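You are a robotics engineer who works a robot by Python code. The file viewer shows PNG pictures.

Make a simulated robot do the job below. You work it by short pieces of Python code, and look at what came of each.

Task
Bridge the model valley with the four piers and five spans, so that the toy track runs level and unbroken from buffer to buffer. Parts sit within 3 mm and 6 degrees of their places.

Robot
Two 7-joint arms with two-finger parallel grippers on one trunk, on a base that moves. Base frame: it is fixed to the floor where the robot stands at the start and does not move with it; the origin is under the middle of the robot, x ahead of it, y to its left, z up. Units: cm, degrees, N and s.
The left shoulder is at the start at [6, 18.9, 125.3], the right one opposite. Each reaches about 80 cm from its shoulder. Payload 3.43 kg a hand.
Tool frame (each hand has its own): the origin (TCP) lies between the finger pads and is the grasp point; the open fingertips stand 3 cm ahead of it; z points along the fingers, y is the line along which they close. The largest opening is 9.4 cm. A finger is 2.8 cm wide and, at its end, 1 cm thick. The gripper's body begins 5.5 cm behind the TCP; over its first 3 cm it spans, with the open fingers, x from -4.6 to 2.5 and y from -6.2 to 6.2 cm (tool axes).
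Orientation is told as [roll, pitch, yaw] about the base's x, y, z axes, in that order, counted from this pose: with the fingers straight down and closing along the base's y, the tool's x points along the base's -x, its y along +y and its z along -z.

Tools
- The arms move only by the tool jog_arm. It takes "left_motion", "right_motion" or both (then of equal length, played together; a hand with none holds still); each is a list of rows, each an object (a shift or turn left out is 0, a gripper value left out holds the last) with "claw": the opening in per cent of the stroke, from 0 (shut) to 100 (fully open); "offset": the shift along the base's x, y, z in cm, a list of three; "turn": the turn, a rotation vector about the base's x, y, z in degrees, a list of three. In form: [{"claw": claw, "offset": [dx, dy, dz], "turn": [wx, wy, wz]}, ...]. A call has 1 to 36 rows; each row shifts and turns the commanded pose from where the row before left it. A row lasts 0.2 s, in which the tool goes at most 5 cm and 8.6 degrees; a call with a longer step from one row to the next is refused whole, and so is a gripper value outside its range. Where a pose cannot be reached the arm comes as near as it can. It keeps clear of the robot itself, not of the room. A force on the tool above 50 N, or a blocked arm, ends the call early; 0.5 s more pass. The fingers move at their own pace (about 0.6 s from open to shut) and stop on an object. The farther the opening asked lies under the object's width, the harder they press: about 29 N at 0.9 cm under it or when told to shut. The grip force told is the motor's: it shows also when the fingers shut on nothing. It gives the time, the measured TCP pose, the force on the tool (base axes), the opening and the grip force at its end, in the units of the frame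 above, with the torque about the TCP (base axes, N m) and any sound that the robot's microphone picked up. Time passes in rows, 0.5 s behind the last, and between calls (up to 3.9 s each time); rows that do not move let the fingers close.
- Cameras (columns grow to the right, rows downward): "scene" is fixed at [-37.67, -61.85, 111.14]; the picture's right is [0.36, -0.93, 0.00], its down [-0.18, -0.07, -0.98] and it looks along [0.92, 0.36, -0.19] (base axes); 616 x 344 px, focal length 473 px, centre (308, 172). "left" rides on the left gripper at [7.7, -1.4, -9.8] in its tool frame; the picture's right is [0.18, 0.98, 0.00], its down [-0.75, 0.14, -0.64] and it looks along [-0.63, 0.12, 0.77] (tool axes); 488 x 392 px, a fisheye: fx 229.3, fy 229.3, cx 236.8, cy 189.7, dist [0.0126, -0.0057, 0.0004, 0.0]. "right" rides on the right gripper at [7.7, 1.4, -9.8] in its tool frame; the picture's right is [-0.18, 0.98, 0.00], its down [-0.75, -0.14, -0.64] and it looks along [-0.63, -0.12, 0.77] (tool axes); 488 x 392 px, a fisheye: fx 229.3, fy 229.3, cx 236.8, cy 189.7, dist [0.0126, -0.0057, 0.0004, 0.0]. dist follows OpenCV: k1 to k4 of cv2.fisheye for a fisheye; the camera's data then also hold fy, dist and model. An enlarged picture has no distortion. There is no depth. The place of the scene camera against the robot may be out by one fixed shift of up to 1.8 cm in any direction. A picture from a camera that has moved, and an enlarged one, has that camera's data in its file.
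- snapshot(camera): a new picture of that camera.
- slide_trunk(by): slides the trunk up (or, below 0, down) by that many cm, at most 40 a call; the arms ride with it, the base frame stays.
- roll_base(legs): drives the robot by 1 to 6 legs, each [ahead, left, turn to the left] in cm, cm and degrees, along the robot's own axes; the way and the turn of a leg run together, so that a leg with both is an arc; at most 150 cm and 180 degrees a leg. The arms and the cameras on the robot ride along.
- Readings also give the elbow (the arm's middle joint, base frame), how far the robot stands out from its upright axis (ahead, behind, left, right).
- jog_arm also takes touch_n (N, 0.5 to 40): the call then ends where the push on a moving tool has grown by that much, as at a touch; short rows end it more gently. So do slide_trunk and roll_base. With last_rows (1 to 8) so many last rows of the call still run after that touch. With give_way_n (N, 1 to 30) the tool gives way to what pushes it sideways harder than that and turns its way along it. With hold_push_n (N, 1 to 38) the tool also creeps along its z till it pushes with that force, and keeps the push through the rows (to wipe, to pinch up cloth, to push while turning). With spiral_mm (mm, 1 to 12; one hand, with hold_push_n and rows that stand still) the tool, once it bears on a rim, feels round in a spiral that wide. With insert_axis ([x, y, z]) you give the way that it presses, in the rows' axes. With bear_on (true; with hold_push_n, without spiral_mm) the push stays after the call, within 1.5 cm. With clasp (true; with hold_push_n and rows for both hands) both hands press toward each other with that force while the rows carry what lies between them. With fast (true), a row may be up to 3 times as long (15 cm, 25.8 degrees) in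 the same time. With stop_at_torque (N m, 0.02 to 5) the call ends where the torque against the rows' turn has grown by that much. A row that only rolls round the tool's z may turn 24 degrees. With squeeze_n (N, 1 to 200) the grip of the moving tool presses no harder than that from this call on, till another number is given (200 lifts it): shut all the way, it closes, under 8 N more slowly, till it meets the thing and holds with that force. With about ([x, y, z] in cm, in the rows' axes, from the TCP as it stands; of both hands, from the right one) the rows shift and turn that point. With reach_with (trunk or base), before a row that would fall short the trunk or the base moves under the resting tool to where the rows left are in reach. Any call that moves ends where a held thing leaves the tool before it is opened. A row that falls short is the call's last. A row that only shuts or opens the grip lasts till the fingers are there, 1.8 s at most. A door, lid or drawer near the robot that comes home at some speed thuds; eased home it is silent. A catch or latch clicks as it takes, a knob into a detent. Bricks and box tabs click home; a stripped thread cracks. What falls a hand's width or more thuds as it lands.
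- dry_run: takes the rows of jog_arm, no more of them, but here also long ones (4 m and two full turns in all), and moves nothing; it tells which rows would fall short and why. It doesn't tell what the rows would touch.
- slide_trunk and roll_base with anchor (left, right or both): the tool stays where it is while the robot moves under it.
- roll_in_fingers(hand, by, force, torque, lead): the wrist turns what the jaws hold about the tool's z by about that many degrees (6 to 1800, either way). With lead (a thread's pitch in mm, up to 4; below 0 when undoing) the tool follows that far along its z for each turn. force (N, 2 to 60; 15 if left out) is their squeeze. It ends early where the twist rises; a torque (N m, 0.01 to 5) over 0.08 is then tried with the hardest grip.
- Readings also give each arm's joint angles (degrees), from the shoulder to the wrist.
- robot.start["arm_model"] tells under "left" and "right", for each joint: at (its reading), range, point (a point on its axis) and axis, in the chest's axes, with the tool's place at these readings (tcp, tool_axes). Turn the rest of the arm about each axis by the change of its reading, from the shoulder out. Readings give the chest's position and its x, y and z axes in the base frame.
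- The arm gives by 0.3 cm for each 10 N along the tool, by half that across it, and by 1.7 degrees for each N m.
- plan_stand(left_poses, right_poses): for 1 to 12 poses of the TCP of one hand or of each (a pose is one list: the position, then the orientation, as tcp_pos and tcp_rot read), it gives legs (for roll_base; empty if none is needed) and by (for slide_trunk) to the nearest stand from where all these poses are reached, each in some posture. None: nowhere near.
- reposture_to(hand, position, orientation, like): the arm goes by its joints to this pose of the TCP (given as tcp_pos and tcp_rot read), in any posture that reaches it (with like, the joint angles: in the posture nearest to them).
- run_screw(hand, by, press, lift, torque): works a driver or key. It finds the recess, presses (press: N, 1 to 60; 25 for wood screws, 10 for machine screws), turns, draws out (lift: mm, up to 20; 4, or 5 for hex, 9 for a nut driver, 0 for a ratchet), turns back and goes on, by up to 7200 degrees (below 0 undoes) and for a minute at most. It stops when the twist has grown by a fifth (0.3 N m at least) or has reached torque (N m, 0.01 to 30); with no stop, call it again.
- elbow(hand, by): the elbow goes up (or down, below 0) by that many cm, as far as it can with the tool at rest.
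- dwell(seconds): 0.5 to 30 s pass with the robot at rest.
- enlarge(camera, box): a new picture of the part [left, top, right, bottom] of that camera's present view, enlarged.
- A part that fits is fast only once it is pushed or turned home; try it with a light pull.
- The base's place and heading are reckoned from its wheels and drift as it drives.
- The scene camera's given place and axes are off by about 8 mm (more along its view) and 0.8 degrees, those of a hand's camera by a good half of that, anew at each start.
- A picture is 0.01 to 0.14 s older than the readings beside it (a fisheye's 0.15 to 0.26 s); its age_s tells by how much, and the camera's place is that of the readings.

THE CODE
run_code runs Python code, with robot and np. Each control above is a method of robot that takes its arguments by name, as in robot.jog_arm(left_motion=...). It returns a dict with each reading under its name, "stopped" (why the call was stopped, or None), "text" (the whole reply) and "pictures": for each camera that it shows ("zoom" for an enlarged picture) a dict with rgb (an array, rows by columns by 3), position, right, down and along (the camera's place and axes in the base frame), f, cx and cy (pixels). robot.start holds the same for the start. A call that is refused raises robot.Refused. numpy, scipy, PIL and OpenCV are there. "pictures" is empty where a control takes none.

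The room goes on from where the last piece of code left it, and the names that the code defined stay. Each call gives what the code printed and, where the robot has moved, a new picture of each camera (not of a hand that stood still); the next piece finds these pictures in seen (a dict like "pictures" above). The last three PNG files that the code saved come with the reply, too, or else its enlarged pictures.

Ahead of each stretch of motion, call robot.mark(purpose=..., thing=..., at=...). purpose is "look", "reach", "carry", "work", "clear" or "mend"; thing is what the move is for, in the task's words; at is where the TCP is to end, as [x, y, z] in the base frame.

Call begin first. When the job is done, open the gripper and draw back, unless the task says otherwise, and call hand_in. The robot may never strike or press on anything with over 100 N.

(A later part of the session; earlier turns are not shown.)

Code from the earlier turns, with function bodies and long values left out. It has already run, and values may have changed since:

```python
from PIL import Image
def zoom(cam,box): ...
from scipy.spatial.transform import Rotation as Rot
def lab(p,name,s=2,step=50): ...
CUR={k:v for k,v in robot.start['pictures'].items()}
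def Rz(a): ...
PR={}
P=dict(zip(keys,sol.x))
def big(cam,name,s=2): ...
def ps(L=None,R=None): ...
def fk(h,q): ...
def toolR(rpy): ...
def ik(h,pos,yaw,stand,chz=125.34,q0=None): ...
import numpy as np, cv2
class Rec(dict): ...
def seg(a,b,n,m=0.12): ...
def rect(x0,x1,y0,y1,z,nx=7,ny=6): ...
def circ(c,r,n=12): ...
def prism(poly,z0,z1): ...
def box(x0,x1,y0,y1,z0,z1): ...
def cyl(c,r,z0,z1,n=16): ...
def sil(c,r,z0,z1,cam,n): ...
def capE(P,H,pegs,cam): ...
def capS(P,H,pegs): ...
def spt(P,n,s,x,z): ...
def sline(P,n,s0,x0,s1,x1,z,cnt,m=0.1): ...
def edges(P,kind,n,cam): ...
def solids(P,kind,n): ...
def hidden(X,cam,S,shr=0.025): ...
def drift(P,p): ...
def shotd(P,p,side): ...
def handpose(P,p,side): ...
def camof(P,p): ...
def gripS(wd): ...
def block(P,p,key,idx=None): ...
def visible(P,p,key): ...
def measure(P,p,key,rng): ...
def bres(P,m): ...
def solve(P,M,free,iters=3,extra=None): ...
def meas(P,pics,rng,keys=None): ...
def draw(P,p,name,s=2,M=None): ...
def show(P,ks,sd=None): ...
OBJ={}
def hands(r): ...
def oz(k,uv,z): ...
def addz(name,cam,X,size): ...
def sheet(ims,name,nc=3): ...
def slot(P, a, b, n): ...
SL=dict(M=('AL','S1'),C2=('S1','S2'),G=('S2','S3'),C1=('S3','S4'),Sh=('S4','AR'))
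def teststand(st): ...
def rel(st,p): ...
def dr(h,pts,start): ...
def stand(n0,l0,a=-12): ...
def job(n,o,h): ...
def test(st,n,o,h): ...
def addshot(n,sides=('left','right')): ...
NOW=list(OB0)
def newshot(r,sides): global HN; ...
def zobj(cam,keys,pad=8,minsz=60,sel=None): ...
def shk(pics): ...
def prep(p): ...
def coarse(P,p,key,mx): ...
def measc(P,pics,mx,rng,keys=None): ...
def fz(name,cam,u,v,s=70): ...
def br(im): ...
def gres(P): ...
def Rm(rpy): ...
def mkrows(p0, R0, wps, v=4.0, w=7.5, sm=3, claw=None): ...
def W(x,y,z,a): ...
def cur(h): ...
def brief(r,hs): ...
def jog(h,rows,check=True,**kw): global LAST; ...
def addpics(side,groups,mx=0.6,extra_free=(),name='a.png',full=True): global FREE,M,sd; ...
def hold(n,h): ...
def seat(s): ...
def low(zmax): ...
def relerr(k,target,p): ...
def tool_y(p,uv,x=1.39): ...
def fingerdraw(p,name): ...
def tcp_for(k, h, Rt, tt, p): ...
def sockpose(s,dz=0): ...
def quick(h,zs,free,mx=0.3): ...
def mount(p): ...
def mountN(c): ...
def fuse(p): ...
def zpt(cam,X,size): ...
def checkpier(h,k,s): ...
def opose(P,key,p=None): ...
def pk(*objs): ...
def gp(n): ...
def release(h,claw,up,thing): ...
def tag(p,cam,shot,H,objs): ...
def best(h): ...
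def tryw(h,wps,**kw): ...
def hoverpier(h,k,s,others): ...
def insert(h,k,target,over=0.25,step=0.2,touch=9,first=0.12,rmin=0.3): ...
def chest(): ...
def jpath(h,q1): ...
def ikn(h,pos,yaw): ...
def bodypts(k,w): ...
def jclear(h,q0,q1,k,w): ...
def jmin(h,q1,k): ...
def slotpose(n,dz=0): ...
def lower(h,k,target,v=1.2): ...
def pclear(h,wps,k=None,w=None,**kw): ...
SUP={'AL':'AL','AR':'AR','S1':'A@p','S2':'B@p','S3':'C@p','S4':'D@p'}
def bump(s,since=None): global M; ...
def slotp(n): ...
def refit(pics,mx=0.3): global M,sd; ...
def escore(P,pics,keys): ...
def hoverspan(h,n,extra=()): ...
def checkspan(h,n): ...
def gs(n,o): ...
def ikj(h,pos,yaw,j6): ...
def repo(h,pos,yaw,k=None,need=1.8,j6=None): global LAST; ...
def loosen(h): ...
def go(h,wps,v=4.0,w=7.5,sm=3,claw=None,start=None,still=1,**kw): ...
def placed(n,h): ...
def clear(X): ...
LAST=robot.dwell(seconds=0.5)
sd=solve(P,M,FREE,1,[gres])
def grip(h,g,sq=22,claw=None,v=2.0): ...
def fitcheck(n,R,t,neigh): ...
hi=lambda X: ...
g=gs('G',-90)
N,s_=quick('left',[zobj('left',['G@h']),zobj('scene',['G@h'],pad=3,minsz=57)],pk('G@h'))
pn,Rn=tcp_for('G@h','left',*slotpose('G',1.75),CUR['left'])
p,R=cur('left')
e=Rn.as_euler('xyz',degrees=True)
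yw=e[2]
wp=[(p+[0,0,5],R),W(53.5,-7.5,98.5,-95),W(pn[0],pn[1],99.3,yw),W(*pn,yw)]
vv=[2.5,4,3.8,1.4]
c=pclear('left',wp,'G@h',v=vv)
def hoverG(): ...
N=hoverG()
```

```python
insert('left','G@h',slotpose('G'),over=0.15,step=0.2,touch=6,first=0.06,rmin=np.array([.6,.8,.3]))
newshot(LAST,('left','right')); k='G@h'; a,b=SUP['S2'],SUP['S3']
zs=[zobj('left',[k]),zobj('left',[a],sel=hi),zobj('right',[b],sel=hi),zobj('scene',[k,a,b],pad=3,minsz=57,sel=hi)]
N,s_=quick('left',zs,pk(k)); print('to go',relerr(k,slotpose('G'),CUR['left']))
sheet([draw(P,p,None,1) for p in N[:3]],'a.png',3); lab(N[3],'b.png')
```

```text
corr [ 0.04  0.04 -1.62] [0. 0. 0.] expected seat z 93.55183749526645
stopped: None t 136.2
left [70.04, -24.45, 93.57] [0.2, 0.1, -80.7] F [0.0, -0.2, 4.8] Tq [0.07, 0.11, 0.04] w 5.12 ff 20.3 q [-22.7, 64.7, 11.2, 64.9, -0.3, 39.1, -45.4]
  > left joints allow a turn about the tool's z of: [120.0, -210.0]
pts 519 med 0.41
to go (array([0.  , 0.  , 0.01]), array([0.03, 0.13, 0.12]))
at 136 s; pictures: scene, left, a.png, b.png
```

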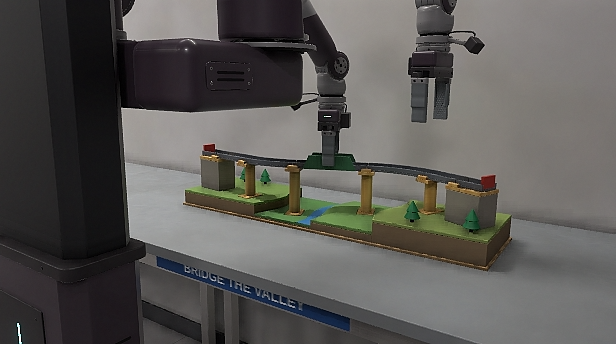

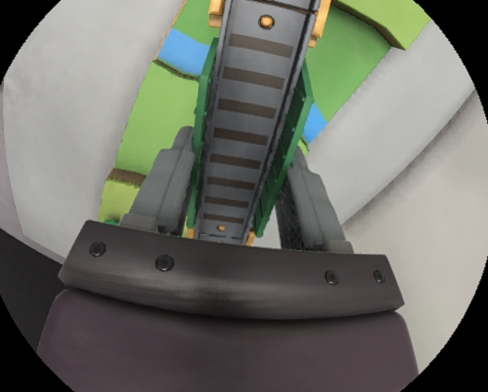

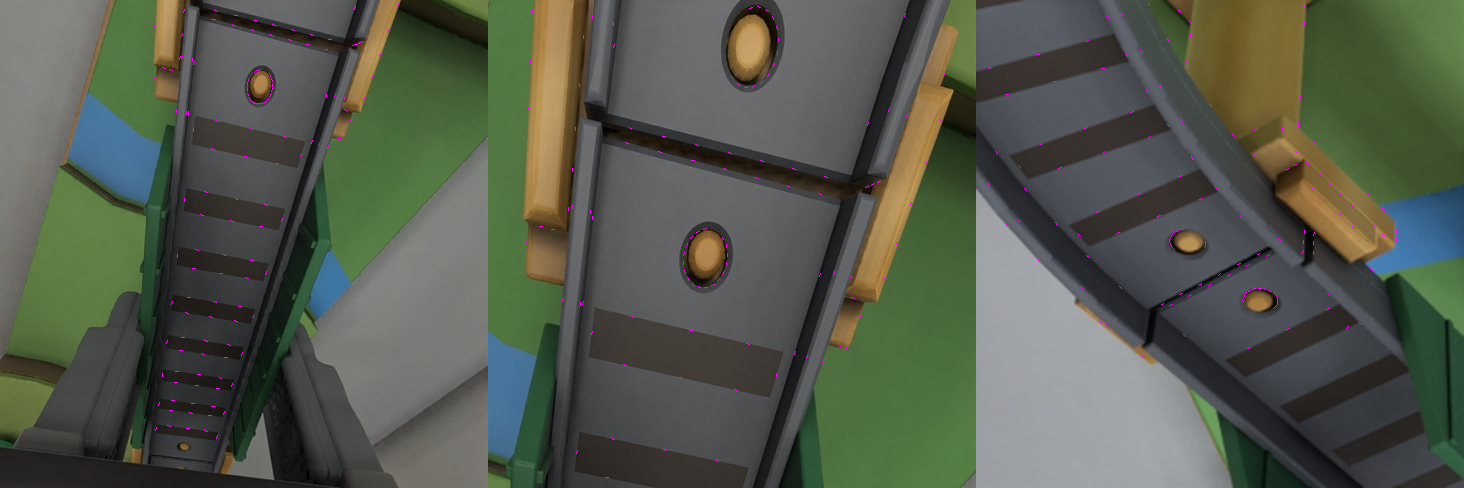

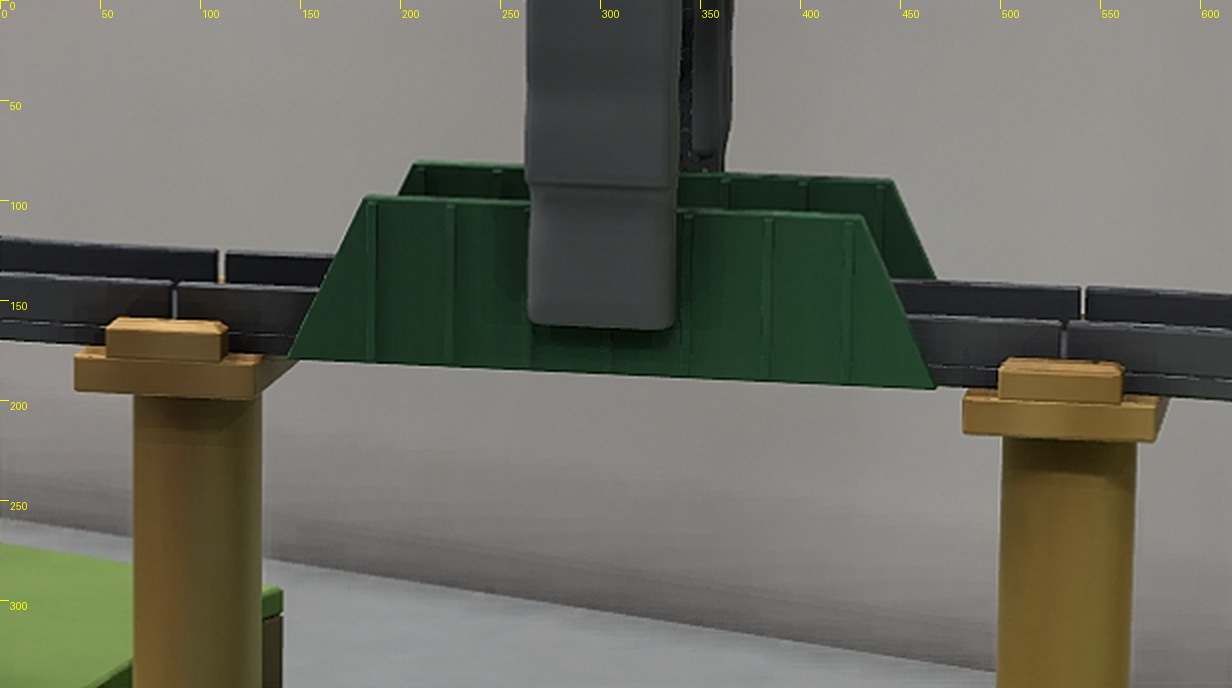

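```python
placed('G','left')
robot.mark(purpose='clear',thing='girder span',at=[60,-6,108])
jog('left',[dict(claw=100)],check=False)
p,R=cur('left'); wp=[(p+[0,0,7.5],R),W(60,-6,108,-92)]; vv=[2.7,4]
c=pclear('left',wp,v=vv); print(c)
go('left',wp,v=vv,still=3)
newshot(LAST,('left','right'))
a=zoom('scene',[175,125,345,220]); b=zoom('scene',[330,145,520,251]); lab(a,'a.png'); lab(b,'b.png')
```

```text
stopped: None t 137.7
left [70.06, -24.43, 93.58] [0.1, 0.2, -80.7] F [-0.5, -0.2, 1.0] Tq [0.03, 0.0, 0.0] w 9.43 ff 0.1 q [-22.7, 64.5, 11.2, 65.0, -0.4, 39.1, -45.3]
  > left joints allow a turn about the tool's z of: [120.0, -210.0]
[('G@p', 2.1), ('G@p', 2.1), ('G@p', 2.5), ('G@p', 4.7), ('G@p', 6.2), ('G@p', 7.4), ('G@p', 8.5), ('G@p', 9.7), ('G@p', 10.8), ('G@p', 11.7), ('G@p', 12.0)]
stopped: None t 140.6
left [60.17, -6.21, 107.81] [-0.2, -0.2, -92.1] F [-0.7, 0.2, 0.3] Tq [-0.04, 0.0, 0.04] w 9.43 ff 0.0 q [-6.2, 17.0, 22.7, 112.6, 0.6, 27.6, -74.0]
  > left joints allow a turn about the tool's z of: [100.0, -240.0]
at 141 s; pictures: scene, left, a.png, b.png
```

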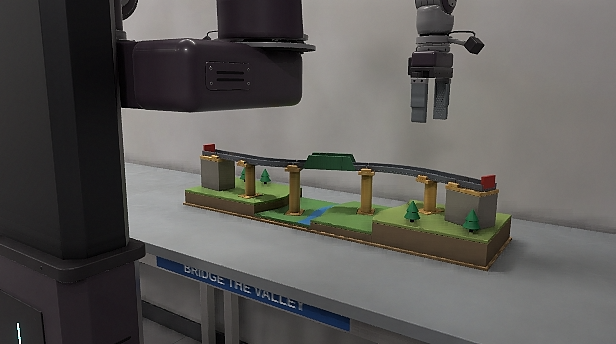

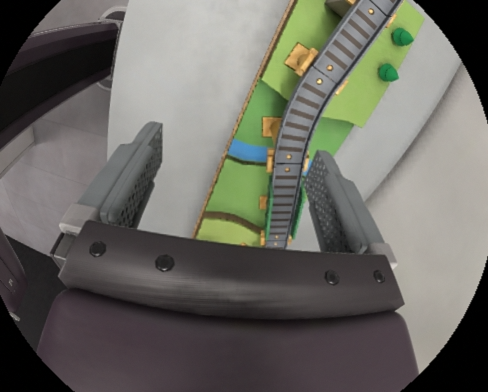

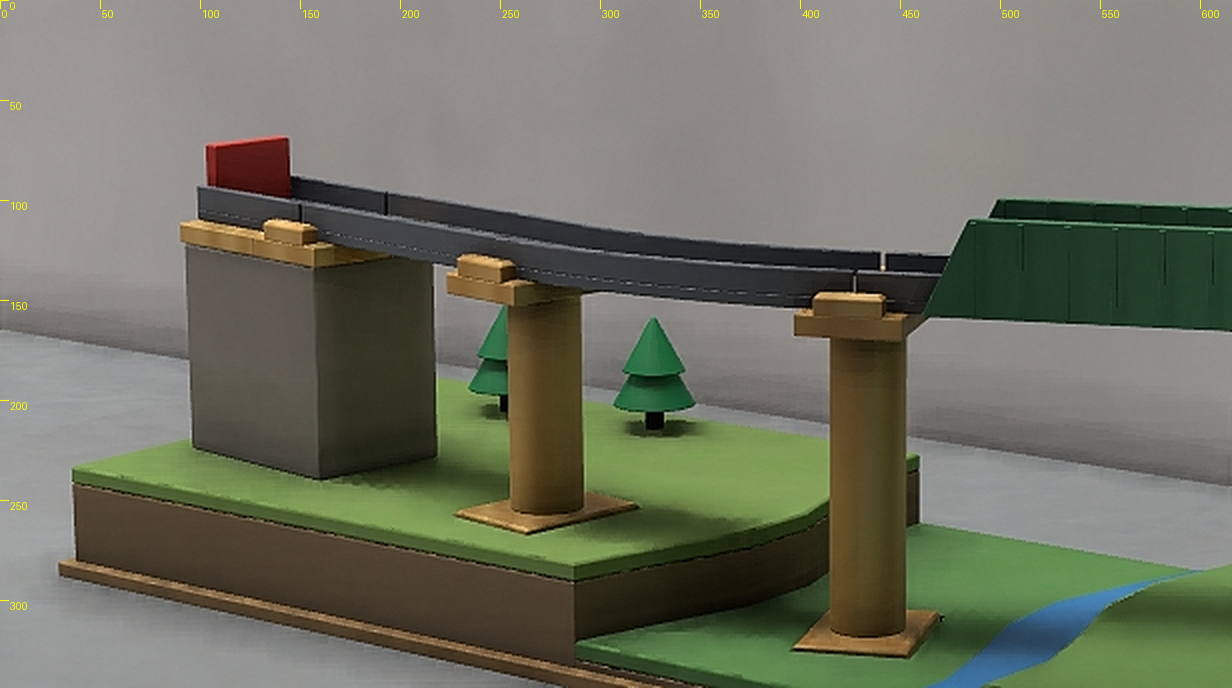

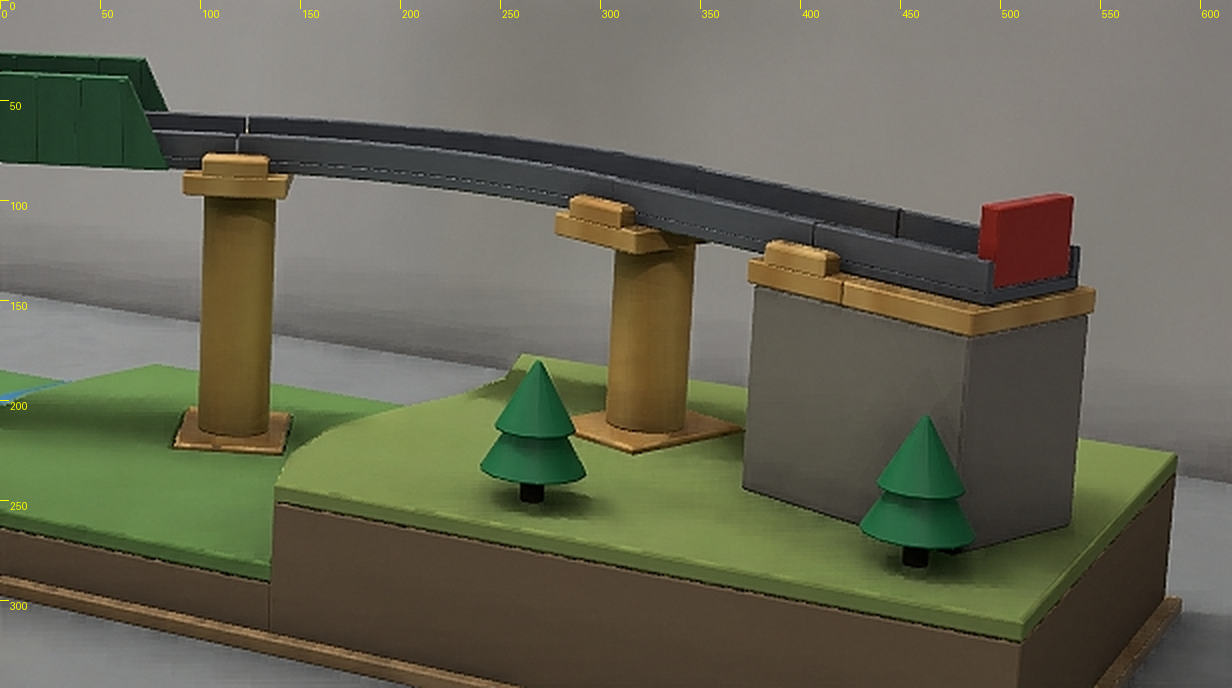

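```python
fin={}
for k in list(NOW):
    if '@p' in k:
        n=OBJ[k]['n']; f=n+'@f'; R,t=opose(P,k); OBJ[f]=dict(kind=OBJ[k]['kind'],n=n,mode='free'); fin[n]=f
        for kk,v in zip('xyzauv',[*t,P[k+'.a'],0,0]): P[f+'.'+kk]=float(v); PR[f+'.'+kk]=(float(v),.4 if kk in 'xyz' else 3)
        NOW[NOW.index(k)]=f
newshot(LAST,('left','right'))
F=[zobj('scene',[f],pad=3,minsz=57) for f in fin.values()]+[zobj('left',[fin[n]]) for n in('M','C2','G','A','B')]+[zobj('right',[fin[n]]) for n in('Sh','C1','D','C')]+[zobj('right',['AR'])]
F=[p for p in F if p]; fr=pk(*fin.values())+shk(F)
Mn=measc(P,F,0.3,0.12); s_=solve(P,Mn,fr,2)
for rng in(.1,.08): Mn=meas(P,F,rng); s_=solve(P,Mn,fr,2)
for n,f in fin.items():
    if n in 'ABCD': Rt,tt=sockpose(dict(A='S1',B='S2',C='S3',D='S4')[n])
    else:
        x,y,yaw,_=slot(P,*SL[n],n); Rt,tt=Rz(yaw),np.array([x,y,P['top']])
    R,t=opose(P,f); print(n,'off (mm)',np.round((t-tt)*10,1),'turn (deg)',np.round(Rot.from_matrix(R@Rt.T).as_rotvec(degrees=True),1))
sheet([Image.fromarray(p['rgb'].astype(np.uint8)) for p in [F[9],F[10],F[11],F[14],F[15],F[17]]],'a.png',3)
```

```text
A off (mm) [ 0.2  0.4 -0.1] turn (deg) [ 0.1 -0.1 -0.1]
B off (mm) [ 0.4  0.6 -0.1] turn (deg) [-0.  -0.   0.3]
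C off (mm) [ 0.5 -0.3 -0.4] turn (deg) [-0.1  0.1  0.4]
D off (mm) [ 1.1 -0.2 -0.3] turn (deg) [ 0.  -0.2 -0.7]
M off (mm) [ 0.5 -0.3 -0.1] turn (deg) [-0.1 -0.2 -0.3]
G off (mm) [ 0.3 -0.3  0.1] turn (deg) [-0.2  0.2 -0.3]
Sh off (mm) [ 1.   0.3 -0.1] turn (deg) [-0.3  0.1 -0.1]
C1 off (mm) [ 1.2 -0.1 -0. ] turn (deg) [-0.   0.1  0.2]
C2 off (mm) [0.3 0.5 0.1] turn (deg) [0.1 0.3 0.5]
at 141 s; pictures: a.png
```

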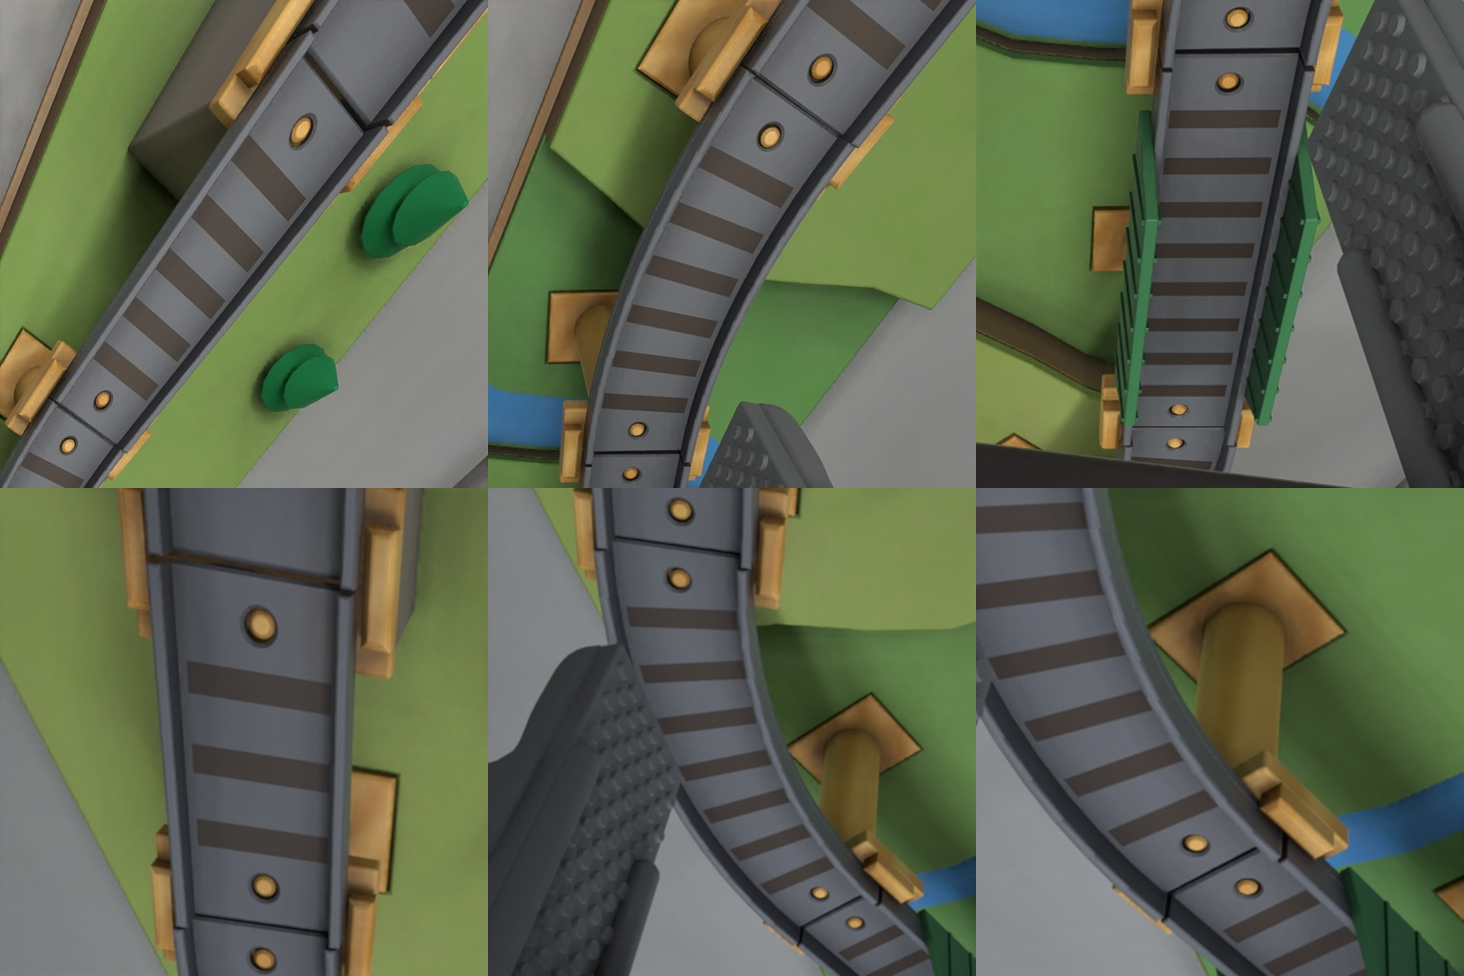

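Request:
hand_in()

```text
Handed in.
```

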